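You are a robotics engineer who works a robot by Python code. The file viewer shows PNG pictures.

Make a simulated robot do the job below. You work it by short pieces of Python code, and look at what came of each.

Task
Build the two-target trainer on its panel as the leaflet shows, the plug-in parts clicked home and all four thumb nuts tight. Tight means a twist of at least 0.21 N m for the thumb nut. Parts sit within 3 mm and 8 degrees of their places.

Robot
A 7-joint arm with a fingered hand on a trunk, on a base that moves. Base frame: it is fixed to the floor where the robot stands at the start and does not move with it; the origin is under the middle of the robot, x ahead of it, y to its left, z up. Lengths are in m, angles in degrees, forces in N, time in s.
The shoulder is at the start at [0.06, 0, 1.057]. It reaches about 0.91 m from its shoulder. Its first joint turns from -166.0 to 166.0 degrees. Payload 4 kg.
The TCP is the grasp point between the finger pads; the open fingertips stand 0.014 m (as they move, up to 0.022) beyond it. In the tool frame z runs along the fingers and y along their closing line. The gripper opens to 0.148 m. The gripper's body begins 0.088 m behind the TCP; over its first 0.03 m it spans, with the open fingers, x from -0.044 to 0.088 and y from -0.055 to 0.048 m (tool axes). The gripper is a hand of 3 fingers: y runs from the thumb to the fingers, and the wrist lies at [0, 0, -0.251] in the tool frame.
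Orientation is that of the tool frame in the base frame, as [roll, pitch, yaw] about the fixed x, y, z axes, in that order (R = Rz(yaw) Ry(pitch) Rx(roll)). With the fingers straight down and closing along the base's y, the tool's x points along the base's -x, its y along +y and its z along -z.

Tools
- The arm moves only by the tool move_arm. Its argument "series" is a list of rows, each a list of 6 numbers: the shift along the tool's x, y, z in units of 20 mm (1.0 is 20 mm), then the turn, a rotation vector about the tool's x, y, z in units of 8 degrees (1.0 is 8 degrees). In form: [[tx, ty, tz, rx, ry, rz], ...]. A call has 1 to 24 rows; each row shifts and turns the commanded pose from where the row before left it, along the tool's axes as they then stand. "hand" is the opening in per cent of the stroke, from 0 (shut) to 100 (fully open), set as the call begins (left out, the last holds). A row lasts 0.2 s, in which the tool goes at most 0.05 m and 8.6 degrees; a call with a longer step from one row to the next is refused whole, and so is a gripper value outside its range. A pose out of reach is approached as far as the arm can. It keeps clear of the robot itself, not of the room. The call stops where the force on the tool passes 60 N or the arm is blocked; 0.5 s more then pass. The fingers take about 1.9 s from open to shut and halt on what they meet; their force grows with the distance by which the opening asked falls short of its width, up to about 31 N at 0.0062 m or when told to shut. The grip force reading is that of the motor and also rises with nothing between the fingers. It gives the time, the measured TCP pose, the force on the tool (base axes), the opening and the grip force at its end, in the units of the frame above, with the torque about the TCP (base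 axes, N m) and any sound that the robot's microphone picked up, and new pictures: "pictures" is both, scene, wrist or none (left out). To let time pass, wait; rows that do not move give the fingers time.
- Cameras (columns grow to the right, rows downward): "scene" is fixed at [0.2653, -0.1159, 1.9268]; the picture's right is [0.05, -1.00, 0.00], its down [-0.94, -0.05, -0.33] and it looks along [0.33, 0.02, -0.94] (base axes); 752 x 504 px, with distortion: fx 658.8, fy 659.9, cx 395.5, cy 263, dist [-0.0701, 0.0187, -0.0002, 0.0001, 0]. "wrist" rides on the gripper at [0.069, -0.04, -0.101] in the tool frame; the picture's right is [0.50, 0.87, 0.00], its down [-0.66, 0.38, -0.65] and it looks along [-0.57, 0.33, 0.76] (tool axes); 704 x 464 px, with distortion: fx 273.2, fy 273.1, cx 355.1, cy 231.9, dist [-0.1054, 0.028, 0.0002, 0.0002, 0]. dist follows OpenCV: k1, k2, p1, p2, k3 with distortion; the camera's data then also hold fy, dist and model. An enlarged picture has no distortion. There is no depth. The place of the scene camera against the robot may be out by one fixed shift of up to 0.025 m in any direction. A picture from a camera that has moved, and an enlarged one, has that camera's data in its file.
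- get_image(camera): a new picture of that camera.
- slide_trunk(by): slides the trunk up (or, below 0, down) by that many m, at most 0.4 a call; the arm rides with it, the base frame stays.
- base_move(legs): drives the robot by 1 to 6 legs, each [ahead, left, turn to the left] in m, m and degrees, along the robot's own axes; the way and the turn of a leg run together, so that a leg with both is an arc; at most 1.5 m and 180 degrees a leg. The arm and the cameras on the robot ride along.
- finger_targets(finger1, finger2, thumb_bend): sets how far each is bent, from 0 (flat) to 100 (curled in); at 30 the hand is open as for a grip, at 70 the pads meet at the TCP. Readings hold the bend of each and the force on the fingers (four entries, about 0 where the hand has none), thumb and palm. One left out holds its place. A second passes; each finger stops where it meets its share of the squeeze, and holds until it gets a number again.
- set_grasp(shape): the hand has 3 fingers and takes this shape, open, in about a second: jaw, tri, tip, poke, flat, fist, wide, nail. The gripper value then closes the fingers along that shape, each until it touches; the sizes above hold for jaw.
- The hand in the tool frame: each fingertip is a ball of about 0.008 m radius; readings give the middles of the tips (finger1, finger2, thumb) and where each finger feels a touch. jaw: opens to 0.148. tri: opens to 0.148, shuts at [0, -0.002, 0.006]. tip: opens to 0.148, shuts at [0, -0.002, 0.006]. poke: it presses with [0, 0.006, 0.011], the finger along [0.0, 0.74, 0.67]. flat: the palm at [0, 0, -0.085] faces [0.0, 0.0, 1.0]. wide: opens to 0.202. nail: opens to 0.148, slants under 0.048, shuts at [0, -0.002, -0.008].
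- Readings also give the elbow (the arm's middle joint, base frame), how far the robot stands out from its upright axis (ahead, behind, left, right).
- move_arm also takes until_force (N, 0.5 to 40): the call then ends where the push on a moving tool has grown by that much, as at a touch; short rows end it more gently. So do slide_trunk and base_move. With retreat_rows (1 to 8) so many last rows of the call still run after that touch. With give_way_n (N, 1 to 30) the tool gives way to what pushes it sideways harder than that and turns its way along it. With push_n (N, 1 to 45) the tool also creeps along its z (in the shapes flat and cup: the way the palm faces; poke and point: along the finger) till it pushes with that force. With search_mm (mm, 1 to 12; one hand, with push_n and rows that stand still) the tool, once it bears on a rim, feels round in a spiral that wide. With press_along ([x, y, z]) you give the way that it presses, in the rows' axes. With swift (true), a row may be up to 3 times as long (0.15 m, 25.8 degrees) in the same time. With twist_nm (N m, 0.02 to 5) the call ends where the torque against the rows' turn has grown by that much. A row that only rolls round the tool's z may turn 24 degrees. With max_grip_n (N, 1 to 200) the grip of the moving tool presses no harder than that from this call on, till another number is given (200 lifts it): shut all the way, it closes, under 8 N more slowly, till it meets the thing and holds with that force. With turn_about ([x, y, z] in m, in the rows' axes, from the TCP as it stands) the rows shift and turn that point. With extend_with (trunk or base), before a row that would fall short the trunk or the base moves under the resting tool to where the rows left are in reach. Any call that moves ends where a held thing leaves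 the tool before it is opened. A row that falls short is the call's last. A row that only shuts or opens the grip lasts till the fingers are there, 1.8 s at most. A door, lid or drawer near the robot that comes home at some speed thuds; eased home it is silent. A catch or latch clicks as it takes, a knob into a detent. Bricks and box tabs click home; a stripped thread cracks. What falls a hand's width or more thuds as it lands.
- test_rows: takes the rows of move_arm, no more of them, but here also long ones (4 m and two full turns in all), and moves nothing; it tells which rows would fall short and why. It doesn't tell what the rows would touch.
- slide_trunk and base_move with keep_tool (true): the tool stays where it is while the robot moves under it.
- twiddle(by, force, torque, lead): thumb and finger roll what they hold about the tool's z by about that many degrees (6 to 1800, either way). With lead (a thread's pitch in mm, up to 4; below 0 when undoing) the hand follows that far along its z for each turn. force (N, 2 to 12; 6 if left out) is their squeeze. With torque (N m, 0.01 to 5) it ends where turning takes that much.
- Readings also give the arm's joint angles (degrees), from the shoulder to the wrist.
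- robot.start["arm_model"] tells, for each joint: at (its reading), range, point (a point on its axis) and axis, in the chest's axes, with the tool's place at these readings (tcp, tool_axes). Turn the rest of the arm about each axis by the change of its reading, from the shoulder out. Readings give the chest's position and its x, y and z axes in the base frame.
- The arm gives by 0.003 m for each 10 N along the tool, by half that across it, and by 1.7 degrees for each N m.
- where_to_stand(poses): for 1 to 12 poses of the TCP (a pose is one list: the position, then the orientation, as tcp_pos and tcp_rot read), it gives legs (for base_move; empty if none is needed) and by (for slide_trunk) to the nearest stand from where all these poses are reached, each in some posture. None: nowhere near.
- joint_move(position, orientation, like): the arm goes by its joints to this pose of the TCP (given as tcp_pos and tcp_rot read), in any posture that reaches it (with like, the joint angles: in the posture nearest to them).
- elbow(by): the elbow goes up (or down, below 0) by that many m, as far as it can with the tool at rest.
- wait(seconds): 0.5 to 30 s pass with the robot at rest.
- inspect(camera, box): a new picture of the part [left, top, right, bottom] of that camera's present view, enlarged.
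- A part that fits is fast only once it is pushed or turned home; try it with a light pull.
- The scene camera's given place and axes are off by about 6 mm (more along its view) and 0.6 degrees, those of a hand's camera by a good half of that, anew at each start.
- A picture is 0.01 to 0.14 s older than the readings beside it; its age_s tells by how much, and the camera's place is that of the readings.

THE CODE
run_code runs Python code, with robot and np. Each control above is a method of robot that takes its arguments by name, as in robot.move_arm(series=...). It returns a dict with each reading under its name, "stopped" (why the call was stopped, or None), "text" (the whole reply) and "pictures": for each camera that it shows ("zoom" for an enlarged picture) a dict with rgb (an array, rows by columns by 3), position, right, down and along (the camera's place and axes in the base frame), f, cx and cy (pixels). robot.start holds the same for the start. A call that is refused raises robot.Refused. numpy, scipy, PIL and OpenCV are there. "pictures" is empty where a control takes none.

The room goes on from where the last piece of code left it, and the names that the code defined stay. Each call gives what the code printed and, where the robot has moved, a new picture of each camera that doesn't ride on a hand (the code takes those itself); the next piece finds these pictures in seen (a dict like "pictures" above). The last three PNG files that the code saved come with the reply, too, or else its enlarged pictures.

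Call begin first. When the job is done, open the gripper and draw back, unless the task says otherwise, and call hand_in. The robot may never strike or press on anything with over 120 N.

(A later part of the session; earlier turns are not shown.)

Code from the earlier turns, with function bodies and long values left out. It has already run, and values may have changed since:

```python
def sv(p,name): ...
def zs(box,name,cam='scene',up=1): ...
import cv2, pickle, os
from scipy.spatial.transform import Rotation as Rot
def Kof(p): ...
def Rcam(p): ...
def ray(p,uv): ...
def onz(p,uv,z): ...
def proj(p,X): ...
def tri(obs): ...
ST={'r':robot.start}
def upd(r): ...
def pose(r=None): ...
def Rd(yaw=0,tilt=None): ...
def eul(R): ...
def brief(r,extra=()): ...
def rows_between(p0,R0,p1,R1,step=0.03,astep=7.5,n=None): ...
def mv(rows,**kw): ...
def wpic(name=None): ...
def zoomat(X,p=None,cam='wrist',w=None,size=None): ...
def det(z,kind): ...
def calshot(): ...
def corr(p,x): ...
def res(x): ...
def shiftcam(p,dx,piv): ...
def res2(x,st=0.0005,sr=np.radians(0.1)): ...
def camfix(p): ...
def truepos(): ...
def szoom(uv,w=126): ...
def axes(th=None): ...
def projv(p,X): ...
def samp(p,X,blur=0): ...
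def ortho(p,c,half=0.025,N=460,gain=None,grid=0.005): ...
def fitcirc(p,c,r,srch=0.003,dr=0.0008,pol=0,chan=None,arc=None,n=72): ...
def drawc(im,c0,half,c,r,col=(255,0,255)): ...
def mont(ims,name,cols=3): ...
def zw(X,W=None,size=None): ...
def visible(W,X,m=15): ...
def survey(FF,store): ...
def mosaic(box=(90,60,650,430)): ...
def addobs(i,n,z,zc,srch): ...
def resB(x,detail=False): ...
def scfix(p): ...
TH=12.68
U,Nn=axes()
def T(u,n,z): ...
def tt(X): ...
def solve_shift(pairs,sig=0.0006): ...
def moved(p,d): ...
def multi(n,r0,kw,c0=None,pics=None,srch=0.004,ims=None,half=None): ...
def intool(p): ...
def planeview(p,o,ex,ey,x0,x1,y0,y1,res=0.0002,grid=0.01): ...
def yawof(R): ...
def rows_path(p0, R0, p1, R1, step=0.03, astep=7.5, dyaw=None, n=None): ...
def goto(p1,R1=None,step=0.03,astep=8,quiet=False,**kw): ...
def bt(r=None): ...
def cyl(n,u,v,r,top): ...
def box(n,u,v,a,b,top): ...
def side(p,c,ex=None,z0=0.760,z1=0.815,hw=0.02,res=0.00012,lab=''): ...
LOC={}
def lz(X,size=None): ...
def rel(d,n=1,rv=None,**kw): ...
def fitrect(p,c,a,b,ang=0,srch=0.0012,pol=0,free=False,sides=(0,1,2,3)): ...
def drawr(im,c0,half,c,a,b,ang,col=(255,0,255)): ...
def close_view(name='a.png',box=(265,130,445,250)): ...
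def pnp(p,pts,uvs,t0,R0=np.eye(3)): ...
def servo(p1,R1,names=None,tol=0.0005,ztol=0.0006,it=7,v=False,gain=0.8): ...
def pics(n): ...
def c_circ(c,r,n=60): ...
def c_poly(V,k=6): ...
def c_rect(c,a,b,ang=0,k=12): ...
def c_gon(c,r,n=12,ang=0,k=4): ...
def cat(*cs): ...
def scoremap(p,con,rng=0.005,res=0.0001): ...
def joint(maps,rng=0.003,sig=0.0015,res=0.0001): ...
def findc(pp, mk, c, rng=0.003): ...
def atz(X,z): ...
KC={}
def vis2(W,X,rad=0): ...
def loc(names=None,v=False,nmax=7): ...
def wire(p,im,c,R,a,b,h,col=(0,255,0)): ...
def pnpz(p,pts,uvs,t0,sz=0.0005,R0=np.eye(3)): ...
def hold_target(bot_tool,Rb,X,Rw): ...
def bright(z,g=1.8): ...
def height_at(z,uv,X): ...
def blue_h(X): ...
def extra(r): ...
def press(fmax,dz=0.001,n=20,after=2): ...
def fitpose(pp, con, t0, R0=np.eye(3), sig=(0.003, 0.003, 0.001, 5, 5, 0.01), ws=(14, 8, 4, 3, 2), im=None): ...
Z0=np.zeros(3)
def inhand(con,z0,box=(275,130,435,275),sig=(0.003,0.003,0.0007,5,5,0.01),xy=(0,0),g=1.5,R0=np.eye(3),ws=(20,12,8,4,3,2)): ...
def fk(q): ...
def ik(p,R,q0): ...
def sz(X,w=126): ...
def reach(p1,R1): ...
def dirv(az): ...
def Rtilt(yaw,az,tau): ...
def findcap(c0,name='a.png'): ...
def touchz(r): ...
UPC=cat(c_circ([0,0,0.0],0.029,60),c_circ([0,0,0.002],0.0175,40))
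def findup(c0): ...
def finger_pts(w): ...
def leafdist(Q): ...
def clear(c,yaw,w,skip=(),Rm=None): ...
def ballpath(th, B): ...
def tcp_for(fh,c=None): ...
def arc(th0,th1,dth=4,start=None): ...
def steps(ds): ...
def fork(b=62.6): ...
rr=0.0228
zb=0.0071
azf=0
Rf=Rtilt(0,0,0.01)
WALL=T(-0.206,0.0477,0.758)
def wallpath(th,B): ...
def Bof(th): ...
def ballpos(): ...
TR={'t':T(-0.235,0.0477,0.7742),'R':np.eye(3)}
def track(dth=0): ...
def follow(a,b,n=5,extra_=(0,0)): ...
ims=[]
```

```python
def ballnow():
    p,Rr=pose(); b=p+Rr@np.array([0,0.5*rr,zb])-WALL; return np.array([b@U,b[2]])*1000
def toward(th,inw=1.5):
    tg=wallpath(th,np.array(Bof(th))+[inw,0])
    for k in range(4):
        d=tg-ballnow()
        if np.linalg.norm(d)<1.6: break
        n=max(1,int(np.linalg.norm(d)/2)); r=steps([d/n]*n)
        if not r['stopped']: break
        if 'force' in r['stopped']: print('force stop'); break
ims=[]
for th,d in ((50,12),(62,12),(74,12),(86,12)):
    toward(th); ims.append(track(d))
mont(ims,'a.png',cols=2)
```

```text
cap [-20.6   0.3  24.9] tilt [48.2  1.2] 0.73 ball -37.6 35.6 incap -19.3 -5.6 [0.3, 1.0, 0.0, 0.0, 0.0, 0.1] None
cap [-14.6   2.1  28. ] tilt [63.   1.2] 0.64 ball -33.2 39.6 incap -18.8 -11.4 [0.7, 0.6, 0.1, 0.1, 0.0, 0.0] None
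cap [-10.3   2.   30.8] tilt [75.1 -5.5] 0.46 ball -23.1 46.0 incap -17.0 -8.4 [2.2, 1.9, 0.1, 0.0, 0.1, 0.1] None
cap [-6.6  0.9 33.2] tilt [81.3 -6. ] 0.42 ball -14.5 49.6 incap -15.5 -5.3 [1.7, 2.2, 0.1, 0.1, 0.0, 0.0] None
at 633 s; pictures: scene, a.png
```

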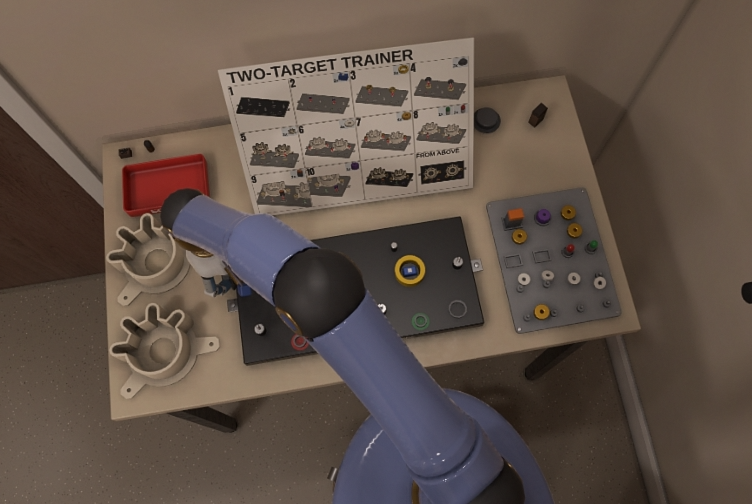

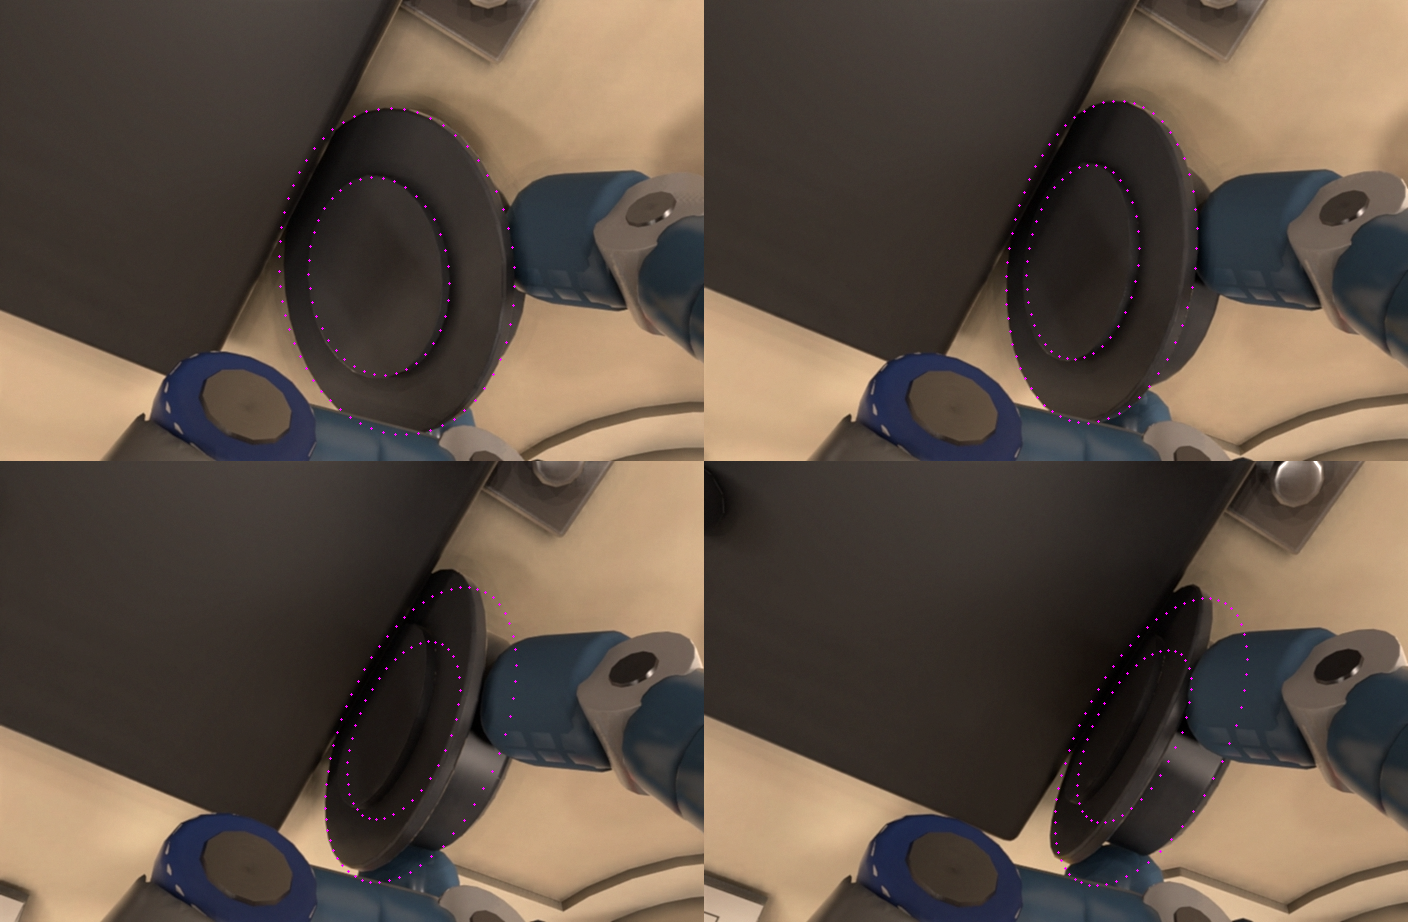

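```python
ims=[]
for th in (98,110,122,134):
    toward(th,-1.5); print(ballnow().round(1),ST['r']['finger forces'],ST['r']['force']); ims.append(bright(close_view(None,(215,100,455,258)),1.6))
mont(ims,'a.png',cols=2)
```

```text
[-6.9 53.2] [0.1, 0.0, 0.0, 0.0, 0.0, 0.1] [-0.4, -0.2, 0.0]
[-2.5 53.1] [0.0, 0.1, 0.0, 0.0, 0.1, 0.1] [-0.8, -0.1, -0.3]
[ 3.8 51.4] [0.0, 0.0, 0.0, 0.0, 0.0, 0.1] [1.1, 1.0, 0.3]
[ 5.4 44.2] [0.0, 0.0, 0.0, 0.0, 0.0, 0.0] [-0.7, 0.0, 0.6]
at 637 s; pictures: scene, a.png
```

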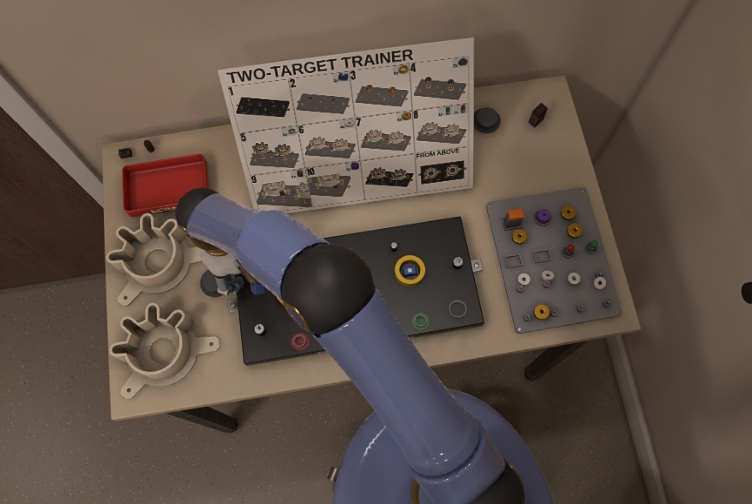

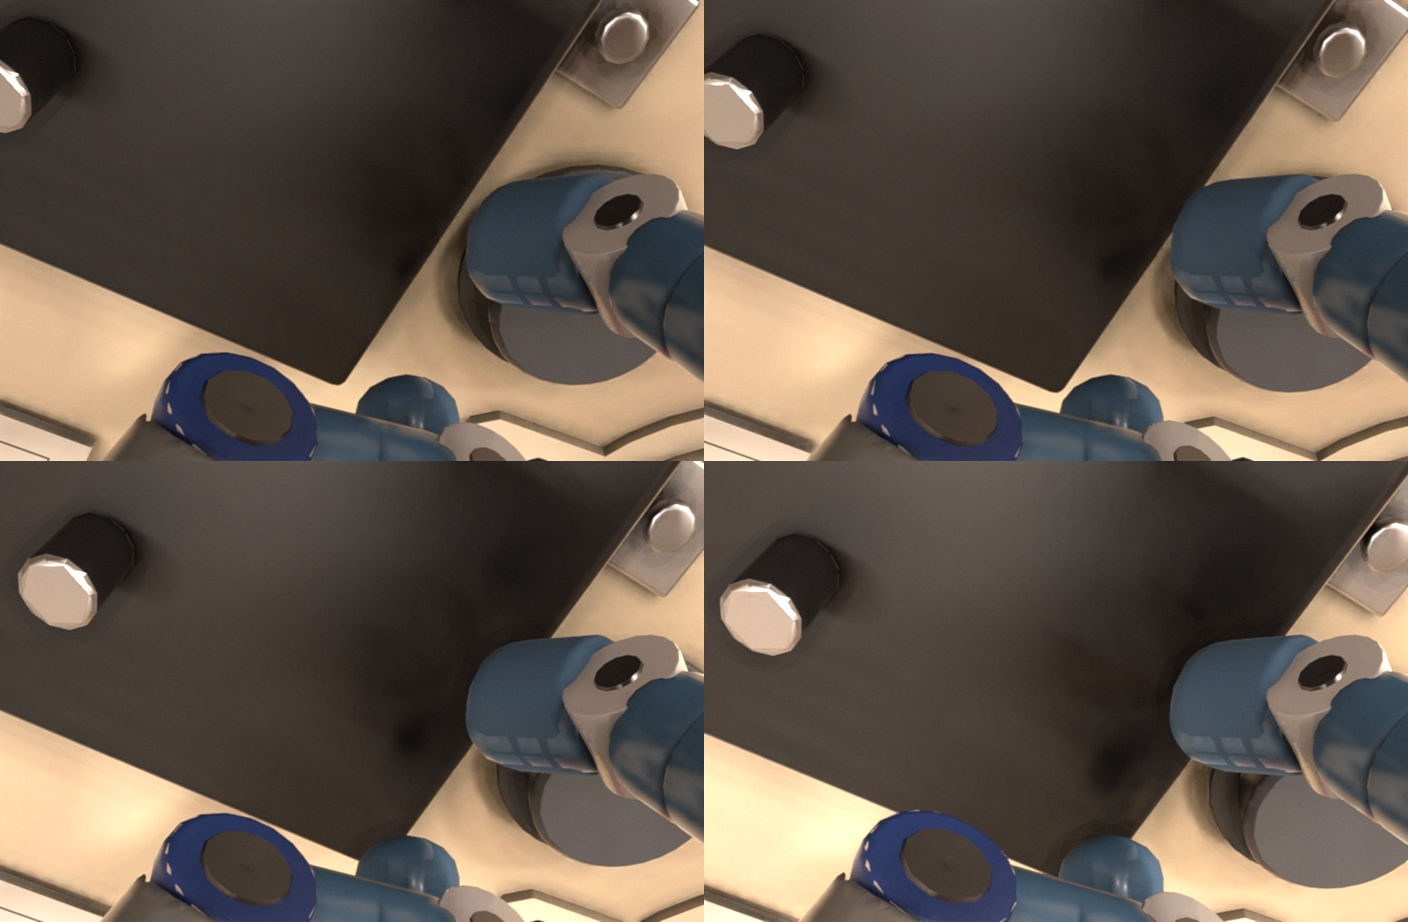

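```python
rel([0,0,0.05],n=3); upd(robot.set_grasp(shape='tip')); goto(T(-0.235,0.04,0.87),Rd(TH-60),hand=80); robot.wait(seconds=1); loc(v=True); sv(LOC['W'],'b.png')
CAPC=cat(c_circ([0,0,0.0],0.022,40),c_circ([0,0,-0.0125],0.029,50))
def findcap(c0,name='a.png'):
    z=lz(atz(c0,0.77),0.1); im=bright(z,1.4)
    t,R,q=fitpose(z,CAPC,atz(c0,0.775),sig=(0.008,0.008,0.0003,.1,.1,0.01),ws=(50,35,25,14,8,4,3,2),im=im); print('cap',tt(t)*1000,q); sv(im,name); return t
c=findcap(T(-0.246,0.045,0.775))
print(sorted((clear(tt(atz(c,0.780))*1000,y,56,skip=('table',)),y) for y in range(-90,-30,5))[-4:])
```

```text
t=641.2 T=[-234.5   38.3  869.5] yaw-TH=-60.0 tilt=(0.0,-0.2) F=(0.1,-0.1,0.3) Tq=[0.04, 0.04, 0.0] w=0.114 g=0.1 q7=8.0 stop=None
loc [-233.94   38.84  868.21] yaw -59.87 tilt 0.00 -0.20 ['st1:0.67', 'sp1:0.60', 'pinL:0.73', 'ringL:0.25', 'sockR:0.81', 'red:0.66', 'rect:0.60'] d [-1.5 -0.2  0.1]
cap [-246.5134   49.1832  774.9524] 0.8888888888888888
[((2.7, 'lugL'), -55), ((2.8, 'panel'), -75), ((2.8, 'panel'), -45), ((4.0, 'lugL'), -50)]
at 642 s; pictures: scene, b.png, a.png
```

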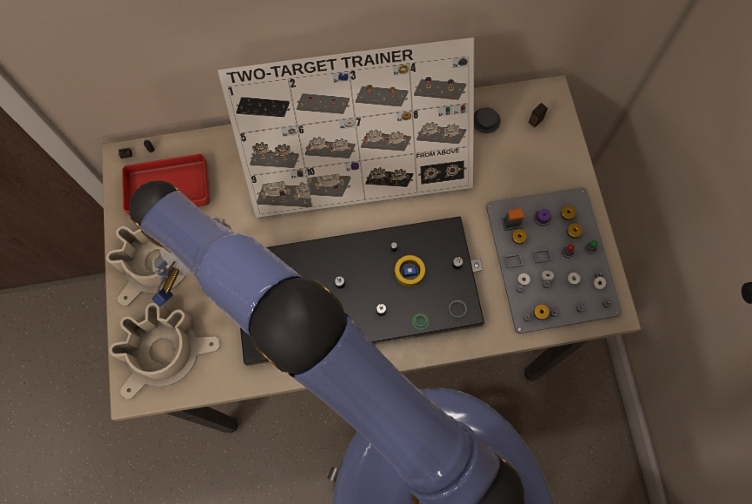

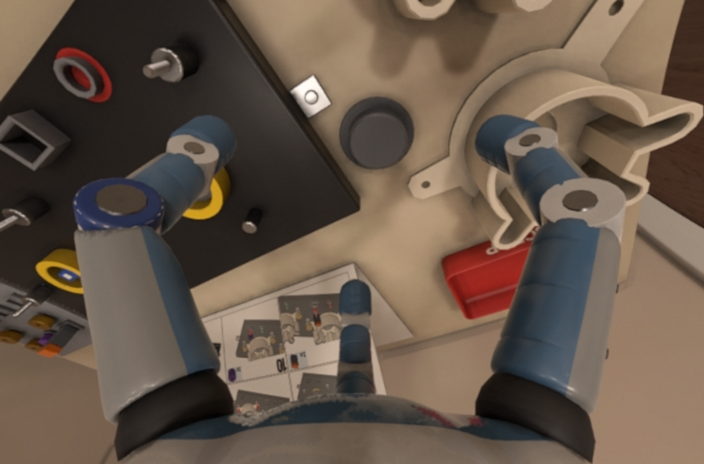

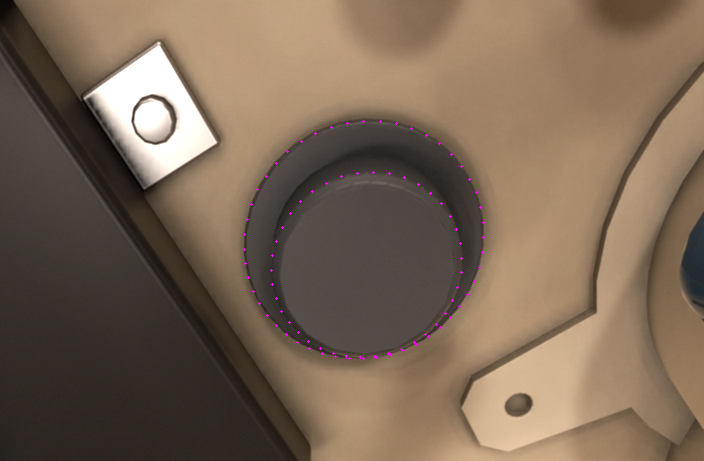

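```python
KC['cap2']=(CAPC[0][40:]+c,CAPC[1][40:])
pg=atz(c,0.7805); Rg=Rd(TH-55)
goto(atz(pg,0.85),Rg,hand=37,quiet=True); mv([[0]*6]*2); goto(atz(pg,0.805),Rg,quiet=True); servo(atz(pg,0.80),Rg,tol=0.001,ztol=0.002)
r=rel([0,0,-0.017],n=5,until_force=3); servo(pg,Rg,tol=0.0007,ztol=0.0006); KC.pop('cap2')
r=mv([[0]*6]*3,hand=0,max_grip_n=4); bt(); print(r['fingertips'],r['finger forces'])
CAPT=cat(c_circ([0,0,0.0],0.022,40),c_circ([0,0,0.0125],0.029,50))
def crop(): return close_view(None,(275,140,435,260))
def shiftpx(a,b):
    A=cv2.cvtColor(a['rgb'],cv2.COLOR_RGB2GRAY).astype(np.float32); B=cv2.cvtColor(b['rgb'],cv2.COLOR_RGB2GRAY).astype(np.float32)
    def edge(I,r0,r1): 
        pr=I[r0:r1,335:385].mean(1); g=np.abs(np.gradient(cv2.GaussianBlur(pr[:,None],(1,5),1)[:,0])); return r0+int(g.argmax())
    return edge(A,0,45),edge(B,0,45),edge(A,385,440),edge(B,385,440)
z0=crop()
r=rel([0,0,-0.005],n=7,until_force=7); bt(); print(r['fingertips'],r['finger forces']); z1=crop(); print(shiftpx(z0,z1))
rel([0,0,0.007],n=4,rest=1); bt(); z2=crop(); print(shiftpx(z0,z2))
for k in range(2):
    mv(rows_between(Z0,pose()[1],-0.012*Nn*0.5-0.006*U,pose()[1],n=2)+rows_between(Z0,pose()[1],0.012*Nn*0.5+0.006*U,pose()[1],n=2)+[[0,0,0,0,0,0.6]]+[[0,0,0,0,0,-0.6]]*2+[[0,0,0,0,0,0.6]]); bt(); z3=crop(); print(shiftpx(z0,z3),ST['r']['fingertips'])
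mont([bright(z,1.5) for z in (z0,z1,z2,z3)],'a.png',cols=2)
```

```text
servo 1 [ 0.52  0.29 -0.75] ang 0.25 ['sp1:0.37', 'cap2:0.40', 'ringL:0.53', 'blueL:0.57', 'sp2:0.32']
servo 2 [ 0.37 -0.39 -0.08] ang 0.28 ['cap2:0.30', 'ringL:0.57', 'blueL:0.55']
t=649.3 T=[-246.8   49.1  780.9] yaw-TH=-55.2 tilt=(0.0,-0.2) F=(-0.5,-0.2,0.6) Tq=[-0.03, -0.02, 0.02] w=0.0398 g=3.2 q7=4.2 stop=None | mean force: [-0.03, -0.14, -0.02] | touch: [[0.0202, 0.0112, 0.0064], [-0.0189, 0.0116, 0.0058], [0.0004, -0.0219, 0.0062]]
[[0.0253, 0.0137, 0.0063], [-0.0241, 0.0146, 0.0063], [0.0003, -0.0279, 0.0055]] [2.8, 3.4, 0.1, 0.1, 3.5, 0.0]
t=651.3 T=[-246.5   48.3  780. ] yaw-TH=-55.2 tilt=(-0.0,-0.1) F=(-0.1,-0.5,1.6) Tq=[-0.02, -0.01, -0.01] w=0.0408 g=4.1 q7=4.2 stop=stopped in row 7: the force on the tool changed by as much as was asked; the commanded pose now lies on the row's line, as far along as the tool got | touch: [[0.0193, 0.0113, 0.005], [-0.0194, 0.0106, 0.0054], [0.0006, -0.022, 0.0059]] | stopped in row 7: the force on the tool changed by as much as was asked; the commanded pose now lies on the row's line, as far along as the tool got
[[0.025, 0.0153, 0.005], [-0.0241, 0.0146, 0.0063], [-0.0001, -0.0273, 0.0058]] [3.5, 4.2, 0.0, 0.0, 4.4, 0.0]
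(9, 12, 405, 411)
t=652.4 T=[-246.4   48.8  786.4] yaw-TH=-55.2 tilt=(-0.0,-0.1) F=(-1.0,-0.6,-0.2) Tq=[-0.01, 0.0, 0.01] w=0.0408 g=3.9 q7=4.2 stop=None | touch: [[0.019, 0.0121, 0.0053], [-0.0186, 0.0106, 0.0059], [-0.0001, -0.0219, 0.0057]]
(9, 12, 405, 407)
t=654.5 T=[-246.3   46.7  786.6] yaw-TH=-54.9 tilt=(-0.1,-0.2) F=(-0.4,0.8,0.0) Tq=[0.0, 0.02, -0.03] w=0.0408 g=4.0 q7=4.1 stop=None | touch: [[0.0202, 0.0114, 0.0056], [-0.0191, 0.011, 0.0059], [0.0007, -0.0223, 0.0067]]
(9, 12, 405, 407) [[0.025, 0.0153, 0.005], [-0.0241, 0.0146, 0.0063], [-0.0001, -0.0273, 0.0058]]
t=656.6 T=[-246.7   48.9  785.5] yaw-TH=-55.1 tilt=(0.0,-0.4) F=(0.3,-0.3,0.3) Tq=[-0.01, 0.04, 0.01] w=0.0408 g=3.4 q7=4.2 stop=None | touch: [[0.0193, 0.0113, 0.0048], [-0.0193, 0.0109, 0.0058], [0.0003, -0.0221, 0.0064]]
(9, 12, 405, 407) [[0.025, 0.0153, 0.005], [-0.0241, 0.0146, 0.0063], [-0.0001, -0.0273, 0.0058]]
at 657 s; pictures: scene, a.png
```

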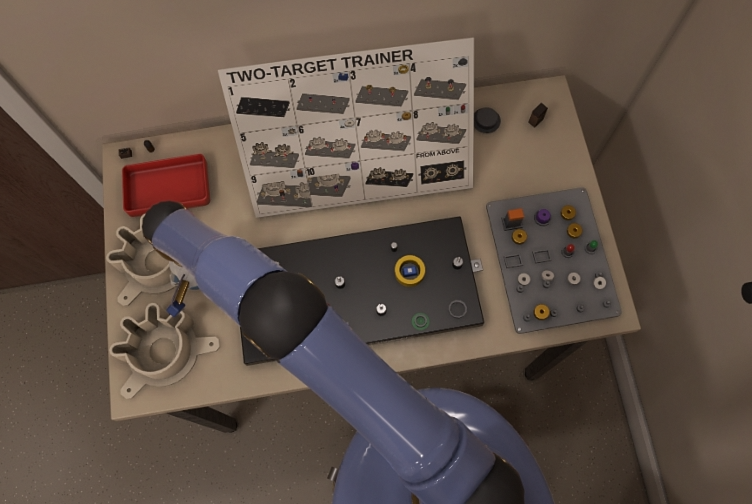

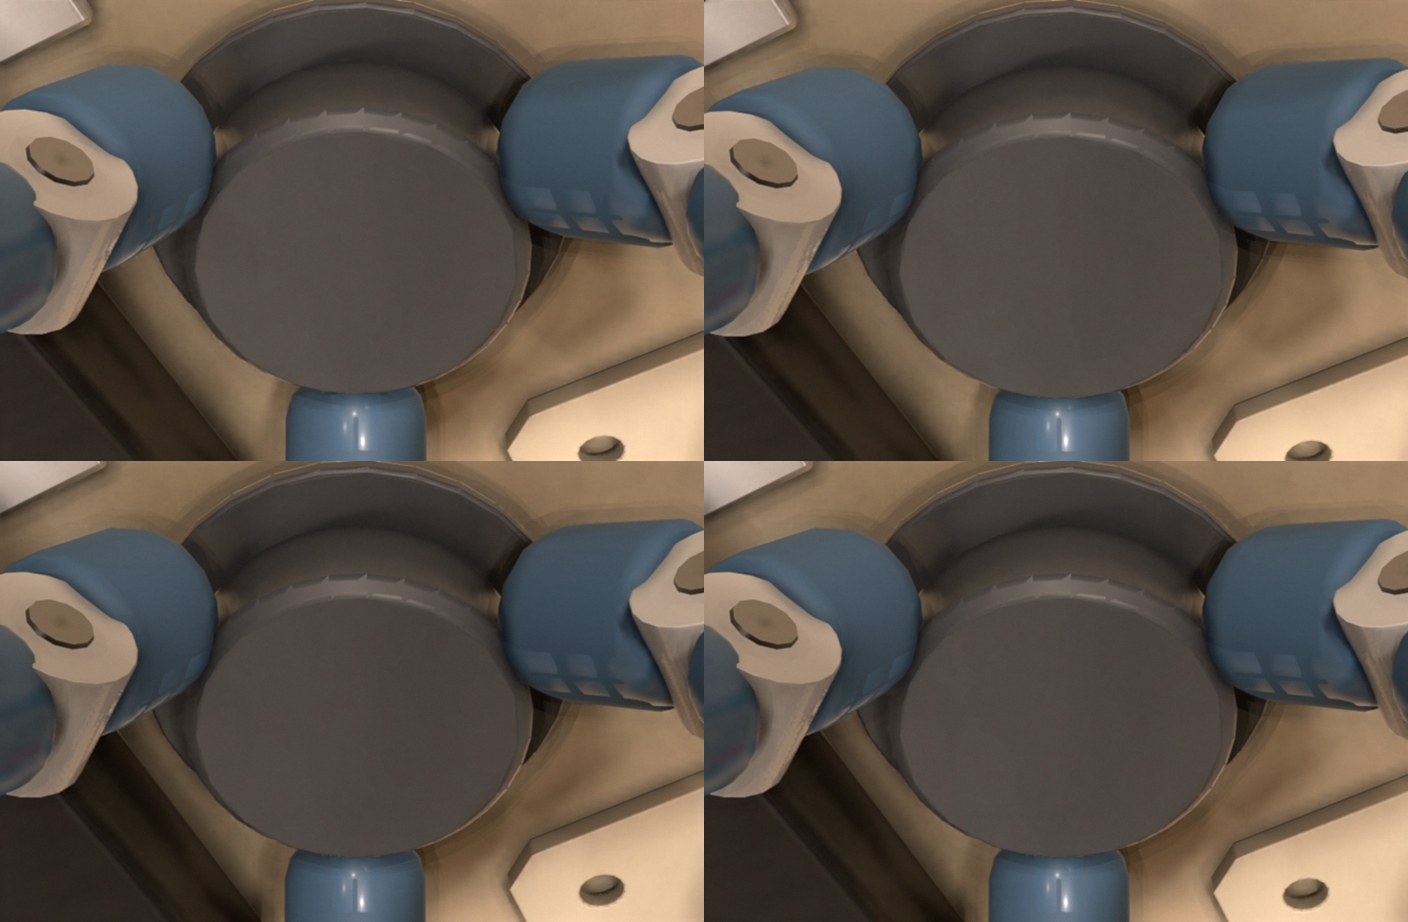

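```python
r=rel([0,0,-0.008],n=6,until_force=2.5); rel([0,0,0.0005]); r=mv([[0]*6]*2,hand=29); bt(); print(r['fingertips'],r['finger forces'])
r=rel([0,0,-0.006],n=8,until_force=3); bt(); print(r['fingertips'],r['finger forces']); z0=crop()
r=mv([[0]*6]*3,hand=0,max_grip_n=4); bt(); print(r['fingertips'],r['finger forces']); z1=crop(); loc(v=True); p_g=LOC['p']
rel([0,0,0.007],n=4,rest=1); bt(); z2=crop(); print(shiftpx(z1,z2))
for k in range(3):
    mv(rows_between(Z0,pose()[1],np.array([0,0,0.008]),pose()[1],n=1)+rows_between(Z0,pose()[1],np.array([0,0,-0.008]),pose()[1],n=1)+[[0,0,0,0,0,0.6]]+[[0,0,0,0,0,-0.6]]*2+[[0,0,0,0,0,0.6]])
bt(); z3=crop(); print(shiftpx(z1,z3),ST['r']['fingertips'])
mont([bright(z,1.5) for z in (z0,z1,z2,z3)],'a.png',cols=2)
```

```text
t=658.9 T=[-246.7   48.6  780.7] yaw-TH=-55.1 tilt=(0.0,-0.4) F=(-0.7,-0.3,2.4) Tq=[-0.01, 0.0, -0.02] w=0.0431 g=0.2 q7=4.4 stop=None | mean force: [0.35, -0.16, 2.63] | touch: [[0.0204, 0.0092, 0.0055], [-0.0213, 0.0126, 0.0117], [-0.0002, -0.0221, 0.0065]]
[[0.0254, 0.0139, 0.0051], [-0.0241, 0.0146, 0.0063], [0.0, -0.0293, 0.006]] [0.5, 2.1, 0.1, 0.1, 0.6, 0.0]
t=660.2 T=[-246.3   48.5  780.9] yaw-TH=-55.1 tilt=(0.1,-0.3) F=(-0.3,-0.1,2.6) Tq=[-0.01, -0.05, -0.01] w=0.0417 g=0.1 q7=4.4 stop=stopped in row 4: the force on the tool changed by as much as was asked; the commanded pose now lies on the row's line, as far along as the tool got | touch: [[0.0218, 0.0107, 0.0093], [-0.0218, 0.0133, 0.0115], [0.0009, -0.0217, 0.0063]] | stopped in row 4: the force on the tool changed by as much as was asked; the commanded pose now lies on the row's line, as far along as the tool got
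[[0.0263, 0.0143, 0.0054], [-0.0241, 0.0146, 0.0063], [0.0, -0.0293, 0.006]] [0.8, 2.7, 0.0, 0.0, 0.7, 0.0]
t=661.1 T=[-246.8   48.3  779.1] yaw-TH=-55.1 tilt=(0.0,-0.4) F=(-0.6,-0.3,0.7) Tq=[-0.04, -0.02, -0.02] w=0.0401 g=4.5 q7=4.4 stop=None | mean force: [0.29, -0.1, 1.77] | touch: [[0.0199, 0.0111, 0.0068], [-0.018, 0.011, 0.0074], [0.0002, -0.0224, 0.0057]]
[[0.0257, 0.0141, 0.0055], [-0.0241, 0.0146, 0.0063], [-0.0003, -0.0279, 0.0062]] [2.8, 4.0, 0.1, 0.1, 3.4, 0.0]
loc [-247.12   47.73  779.94] yaw -55.09 tilt -0.00 -0.14 ['ringL:0.60', 'blueL:0.54'] d [-0.1  0.1  0.8]
t=662.4 T=[-247.5   49.   786.6] yaw-TH=-55.1 tilt=(0.1,-0.4) F=(0.0,1.1,-0.7) Tq=[0.0, 0.02, -0.03] w=0.0407 g=3.9 q7=4.4 stop=None | touch: [[0.0202, 0.0112, 0.0063], [-0.0192, 0.0111, 0.0064], [0.0009, -0.022, 0.006]]
(8, 9, 408, 408)
t=667.1 T=[-247.6   47.   785.8] yaw-TH=-54.8 tilt=(-0.1,-0.2) F=(0.4,-0.2,-0.4) Tq=[-0.01, 0.0, -0.02] w=0.0413 g=3.7 q7=4.3 stop=None | touch: [[0.0206, 0.0103, 0.005], [-0.0184, 0.0109, 0.0063], [0.0002, -0.0223, 0.0065]]
(8, 11, 408, 409) [[0.0247, 0.0145, 0.0052], [-0.0227, 0.0147, 0.0051], [-0.0003, -0.0279, 0.0062]]
at 667 s; pictures: scene, a.png
```

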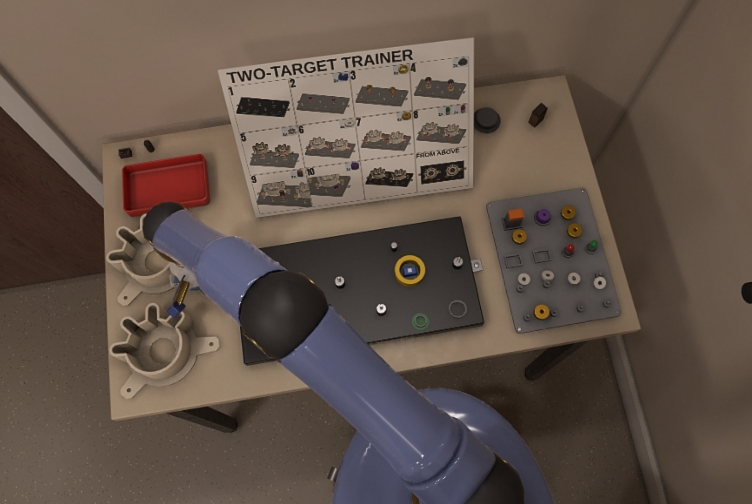

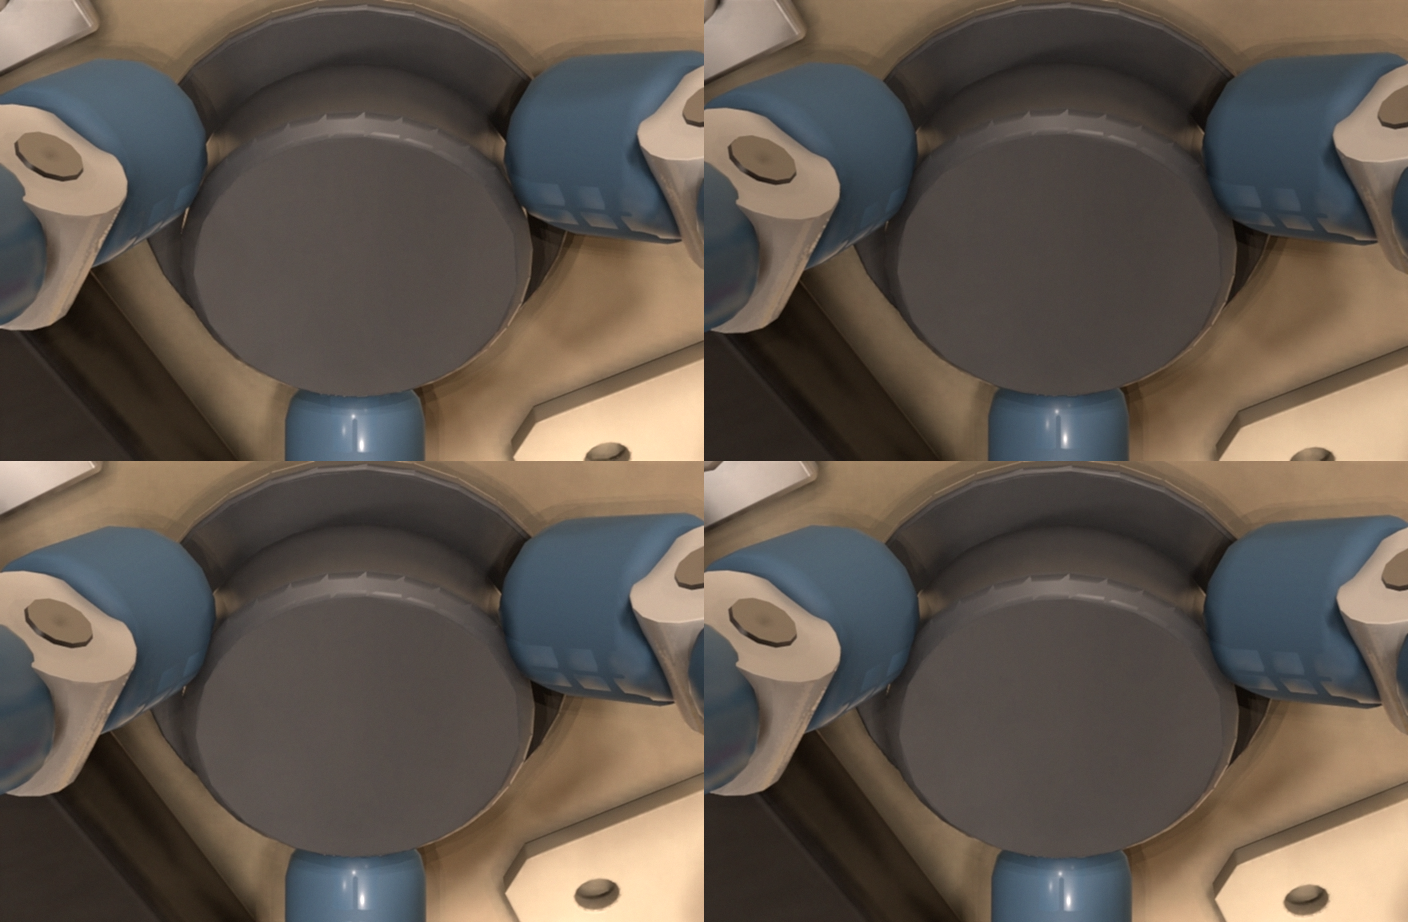

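```python
import time
p,R=pose(); print(tt(p), eul(R))
w=wpic(); sv(w['rgb'],'w.png') if True else None
```

```text
[-0.2476  0.047   0.7858] [-179.89999999999998, -0.2000000000000003, 137.9]
at 667 s; pictures: w.png
```

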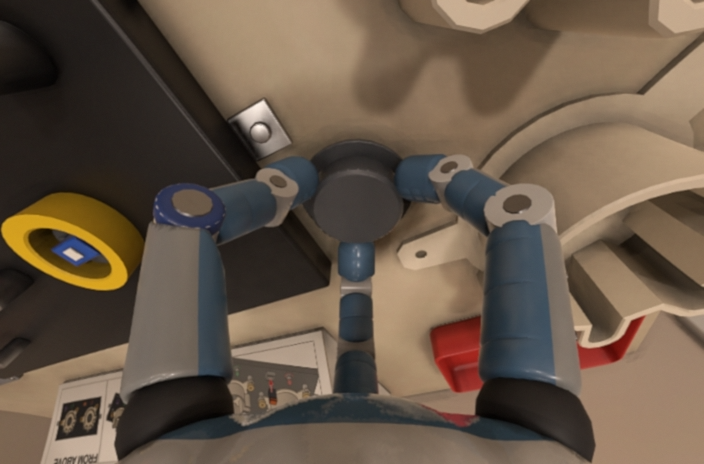

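```python
print(shiftpx(z1,crop()))
p,R=pose()
for k in range(2):
    r=rel([0,0,0.021],n=4,rest=0); print(r['stopped'],extra(r),np.round(tt(r['tcp_pos'])*1000,1),shiftpx(z1,crop()))
close_view('a.png'); bt(r)
```

```text
(8, 11, 408, 409)
None [] [-246.3   48.9  807.4] (8, 11, 408, 410)
None [] [-247.3   48.3  827.5] (8, 11, 408, 409)
t=669.6 T=[-247.3   48.3  827.5] yaw-TH=-54.8 tilt=(-0.1,-0.2) F=(0.3,0.1,0.1) Tq=[0.01, 0.04, 0.02] w=0.0409 g=3.6 q7=4.3 stop=None | touch: [[0.0196, 0.0111, 0.0052], [-0.0191, 0.0113, 0.0053], [-0.0002, -0.0222, 0.0058]]
at 670 s; pictures: scene, a.png
```

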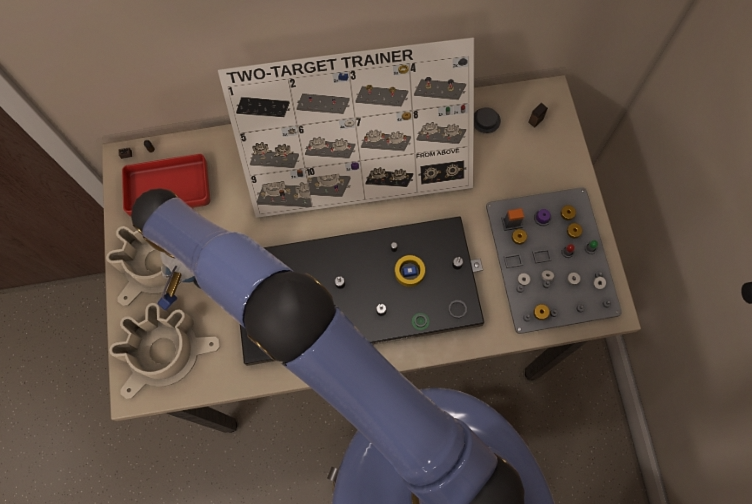

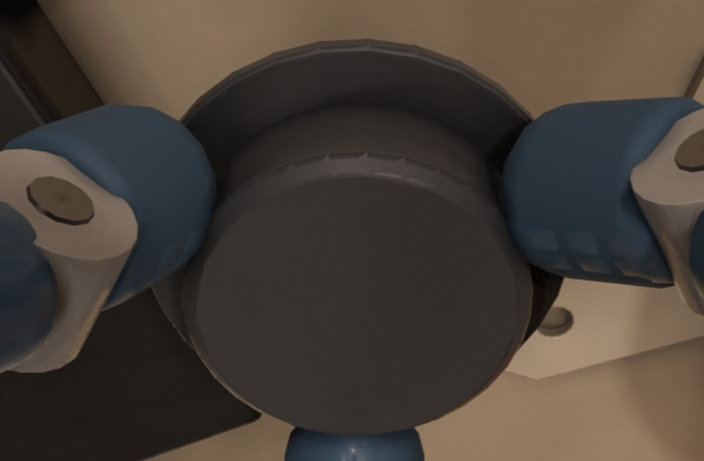

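```python
p0,R0=pose()
way=[(-215,30),(-180,12),(-145,3),(-108.5,0.2)]
for k,(u,n) in enumerate(way):
    r=goto(T(u/1000,n/1000,0.828),Rd(TH-55-13*(k+1)/4),step=0.007,astep=2,quiet=True)
    s=shiftpx(z1,crop()); print(np.round(tt(r['tcp_pos'])*1000,1),s,r['grip_force'] if 'grip_force' in r else '',extra(r))
    if s[3]<398: break
close_view('a.png'); wpic('w.png'); bt(r)
```

```text
[-215.4   31.2  826.9] (8, 8, 408, 408)  []
[-178.5   10.4  829.7] (8, 9, 408, 406)  []
[-146.     3.5  828.2] (8, 9, 408, 406)  []
[-106.6   -1.   828.1] (8, 9, 408, 406)  []
t=675.5 T=[-106.6   -1.   828.1] yaw-TH=-68.1 tilt=(-0.2,0.0) F=(1.0,-0.3,0.6) Tq=[0.05, 0.0, 0.01] w=0.0407 g=4.0 q7=5.5 stop=None | touch: [[0.0203, 0.0103, 0.006], [-0.018, 0.0112, 0.0067], [-0.0004, -0.0223, 0.0062]]
at 676 s; pictures: scene, a.png, w.png
```

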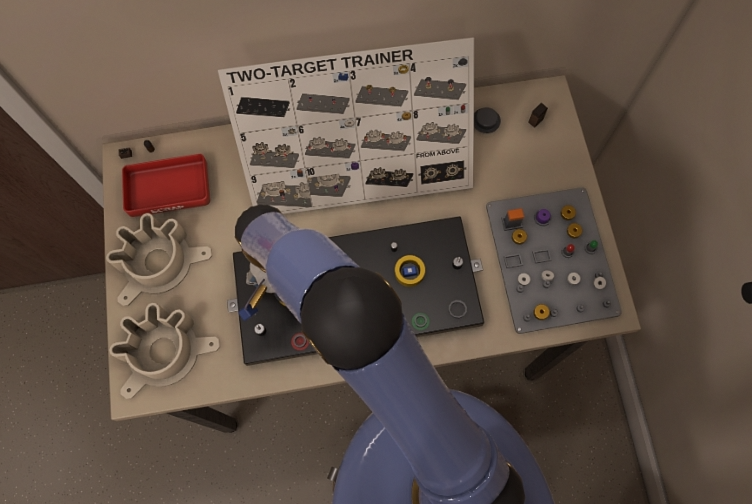

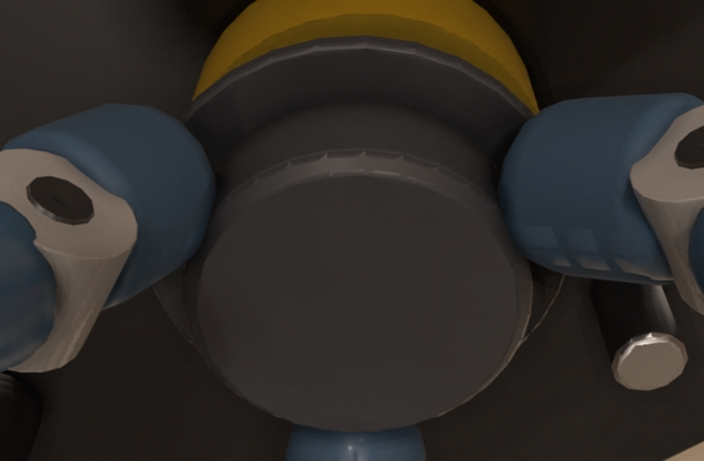

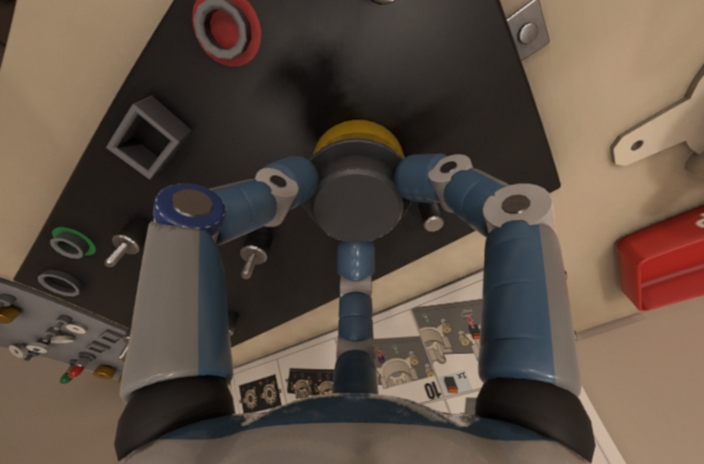

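```python
for k in ['cap1','blueL','ringL']: 
    if k in KC: globals()['KC_'+k]=KC.pop(k)
print(list(KC)); print(p_g)
t,Rb,im=inhand(CAPT,p_g[2]-0.775); sv(im,'a.png')
print(CAPT[0].min(0),CAPT[0].max(0))
loc(v=True)
```

```text
['green', 'red', 'rect', 'buzz', 'sockG', 'sockR', 'sp1', 'st1', 'sp2', 'st2', 'sp3', 'st3', 'sp4', 'st4', 'pinL', 'pinR', 'nest', 'nest1', 'w1', 'w3', 'pu', 'blueR', 'ringR', 'scrBR', 'scrBL']
[0.5873 0.2147 0.7799]
inhand [0.27 0.43 5.23] [1.1 1.1 0. ] 0.59
[-0.029  -0.0289  0.    ] [0.029  0.0289 0.0125]
loc [-106.32    0.55  827.53] yaw -67.98 tilt -0.14 0.02 ['sockR:0.77', 'red:0.60', 'pinL:0.66', 'rect:0.76', 'st2:0.53', 'sp2:0.45', 'st3:0.54', 'sp3:0.47', 'pinR:0.25'] d [-0.  -0.5 -0.7]
at 676 s; pictures: a.png
```

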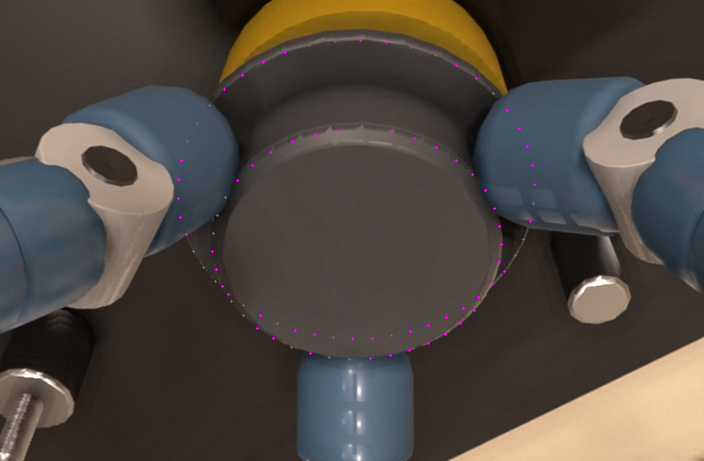

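```python
Rp=Rd(TH-68)
bot=t+Rb@np.array([0,0,0.017]); print(bot)
X=T(-0.1085,0.0002,0.801); pt=X-Rp@bot; print(tt(pt))
goto(pose()[0]+(pt-LOC['p']),Rp,step=0.004)
servo(pt,Rp)
close_view('a.png')
r=press(2.0,dz=0.001,n=9); bt(r); close_view('b.png')
```

```text
[0.0006 0.0001 0.0222]
[-0.1079  0.0003  0.8232]
t=676.2 T=[-109.    -1.1  824.8] yaw-TH=-67.9 tilt=(0.4,-0.2) F=(0.2,-0.7,0.3) Tq=[0.01, 0.03, 0.0] w=0.0407 g=4.0 q7=6.2 stop=None | touch: [[0.0201, 0.0113, 0.005], [-0.0183, 0.0103, 0.0065], [-0.0002, -0.0223, 0.0052]]
servo 6 [ 1.27 -0.11 -0.17] ang 0.20 ['sockR:0.73', 'red:0.59', 'pinL:0.64', 'rect:0.72', 'st2:0.46', 'sp2:0.45', 'st3:0.48', 'sp3:0.47']
822.8 [0.06, -0.49, -0.21] []
820.6 [0.48, -0.19, 0.07] []
818.3 [-0.02, 0.06, 0.37] []
817.8 [-0.24, -0.07, 1.64] []
817.8 [0.03, 0.09, 1.85] []
818.3 [-0.31, -0.01, 3.66] []
t=684.3 T=[-109.    -0.2  818.3] yaw-TH=-68.0 tilt=(-0.1,-0.0) F=(0.5,-1.8,3.0) Tq=[-0.08, -0.06, 0.0] w=0.0403 g=3.9 q7=5.8 stop=None | mean force: [-0.31, -0.01, 3.66] | touch: [[0.0196, 0.0113, 0.0065], [-0.0206, 0.0108, 0.0104], [0.0001, -0.0217, 0.0058]]
at 684 s; pictures: scene, a.png, b.png
```

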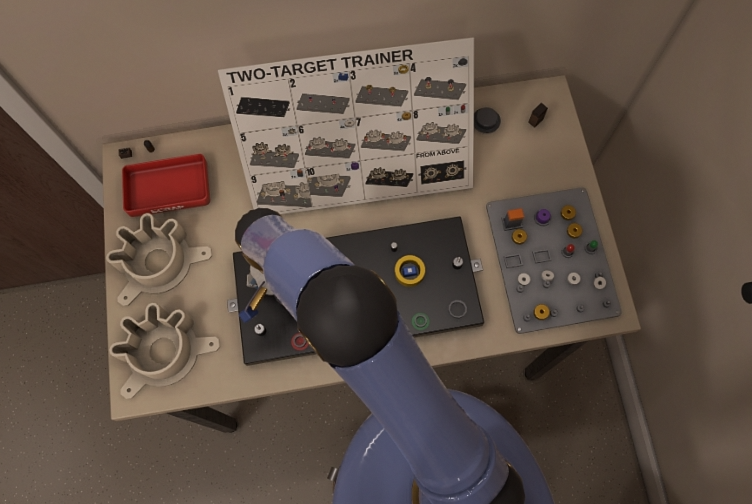

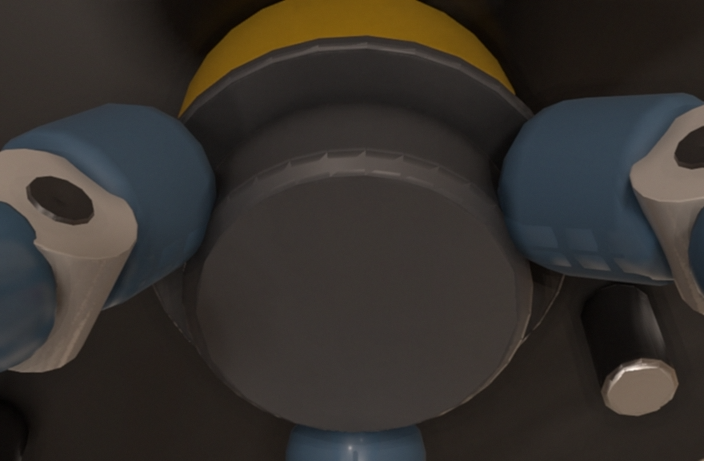

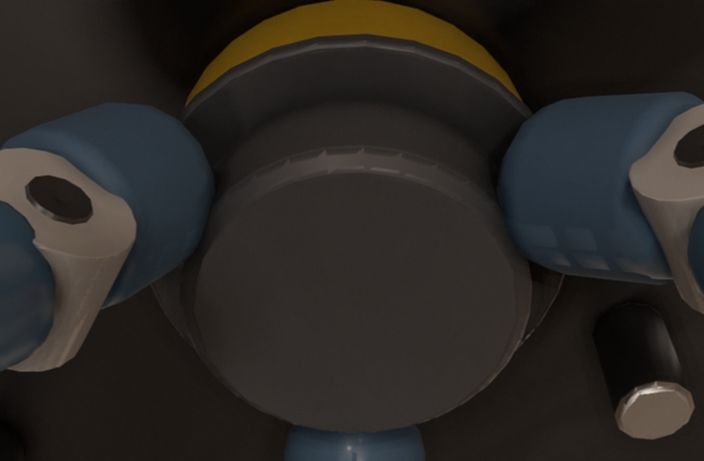

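```python
rel([0,0,0.001],rest=1)
r=mv([[0]*6]*3,hand=42); bt(r)
r=rel([0,0,0.045],n=4,rest=1); bt(r)
loc(v=True)
z=lz(T(-0.1085,0,0.805),0.09); im=bright(z,1.5)
cT=(CAPT[0]*np.array([1,1,-1]),)+tuple(CAPT[1:])
sv(im,'a.png'); wpic('w.png')
```

```text
t=686.6 T=[-109.1   -0.2  818.1] yaw-TH=-68.0 tilt=(-0.2,-0.1) F=(-1.1,0.2,0.1) Tq=[-0.01, 0.01, -0.02] w=0.0614 g=0.0 q7=5.7 stop=None | mean force: [-0.11, -0.22, 0.6]
t=687.9 T=[-110.4    0.6  861.9] yaw-TH=-68.0 tilt=(-0.2,-0.1) F=(0.1,-0.2,-0.4) Tq=[0.01, -0.01, -0.01] w=0.0614 g=0.0 q7=6.2 stop=None
loc [-109.17    0.99  861.57] yaw -67.92 tilt -0.02 -0.09 ['sockR:0.74', 'red:0.65', 'pinL:0.74', 'st2:0.51', 'rect:0.67', 'sp2:0.46'] d [-0.2  0.2  0.5]
at 688 s; pictures: scene, a.png, w.png
```

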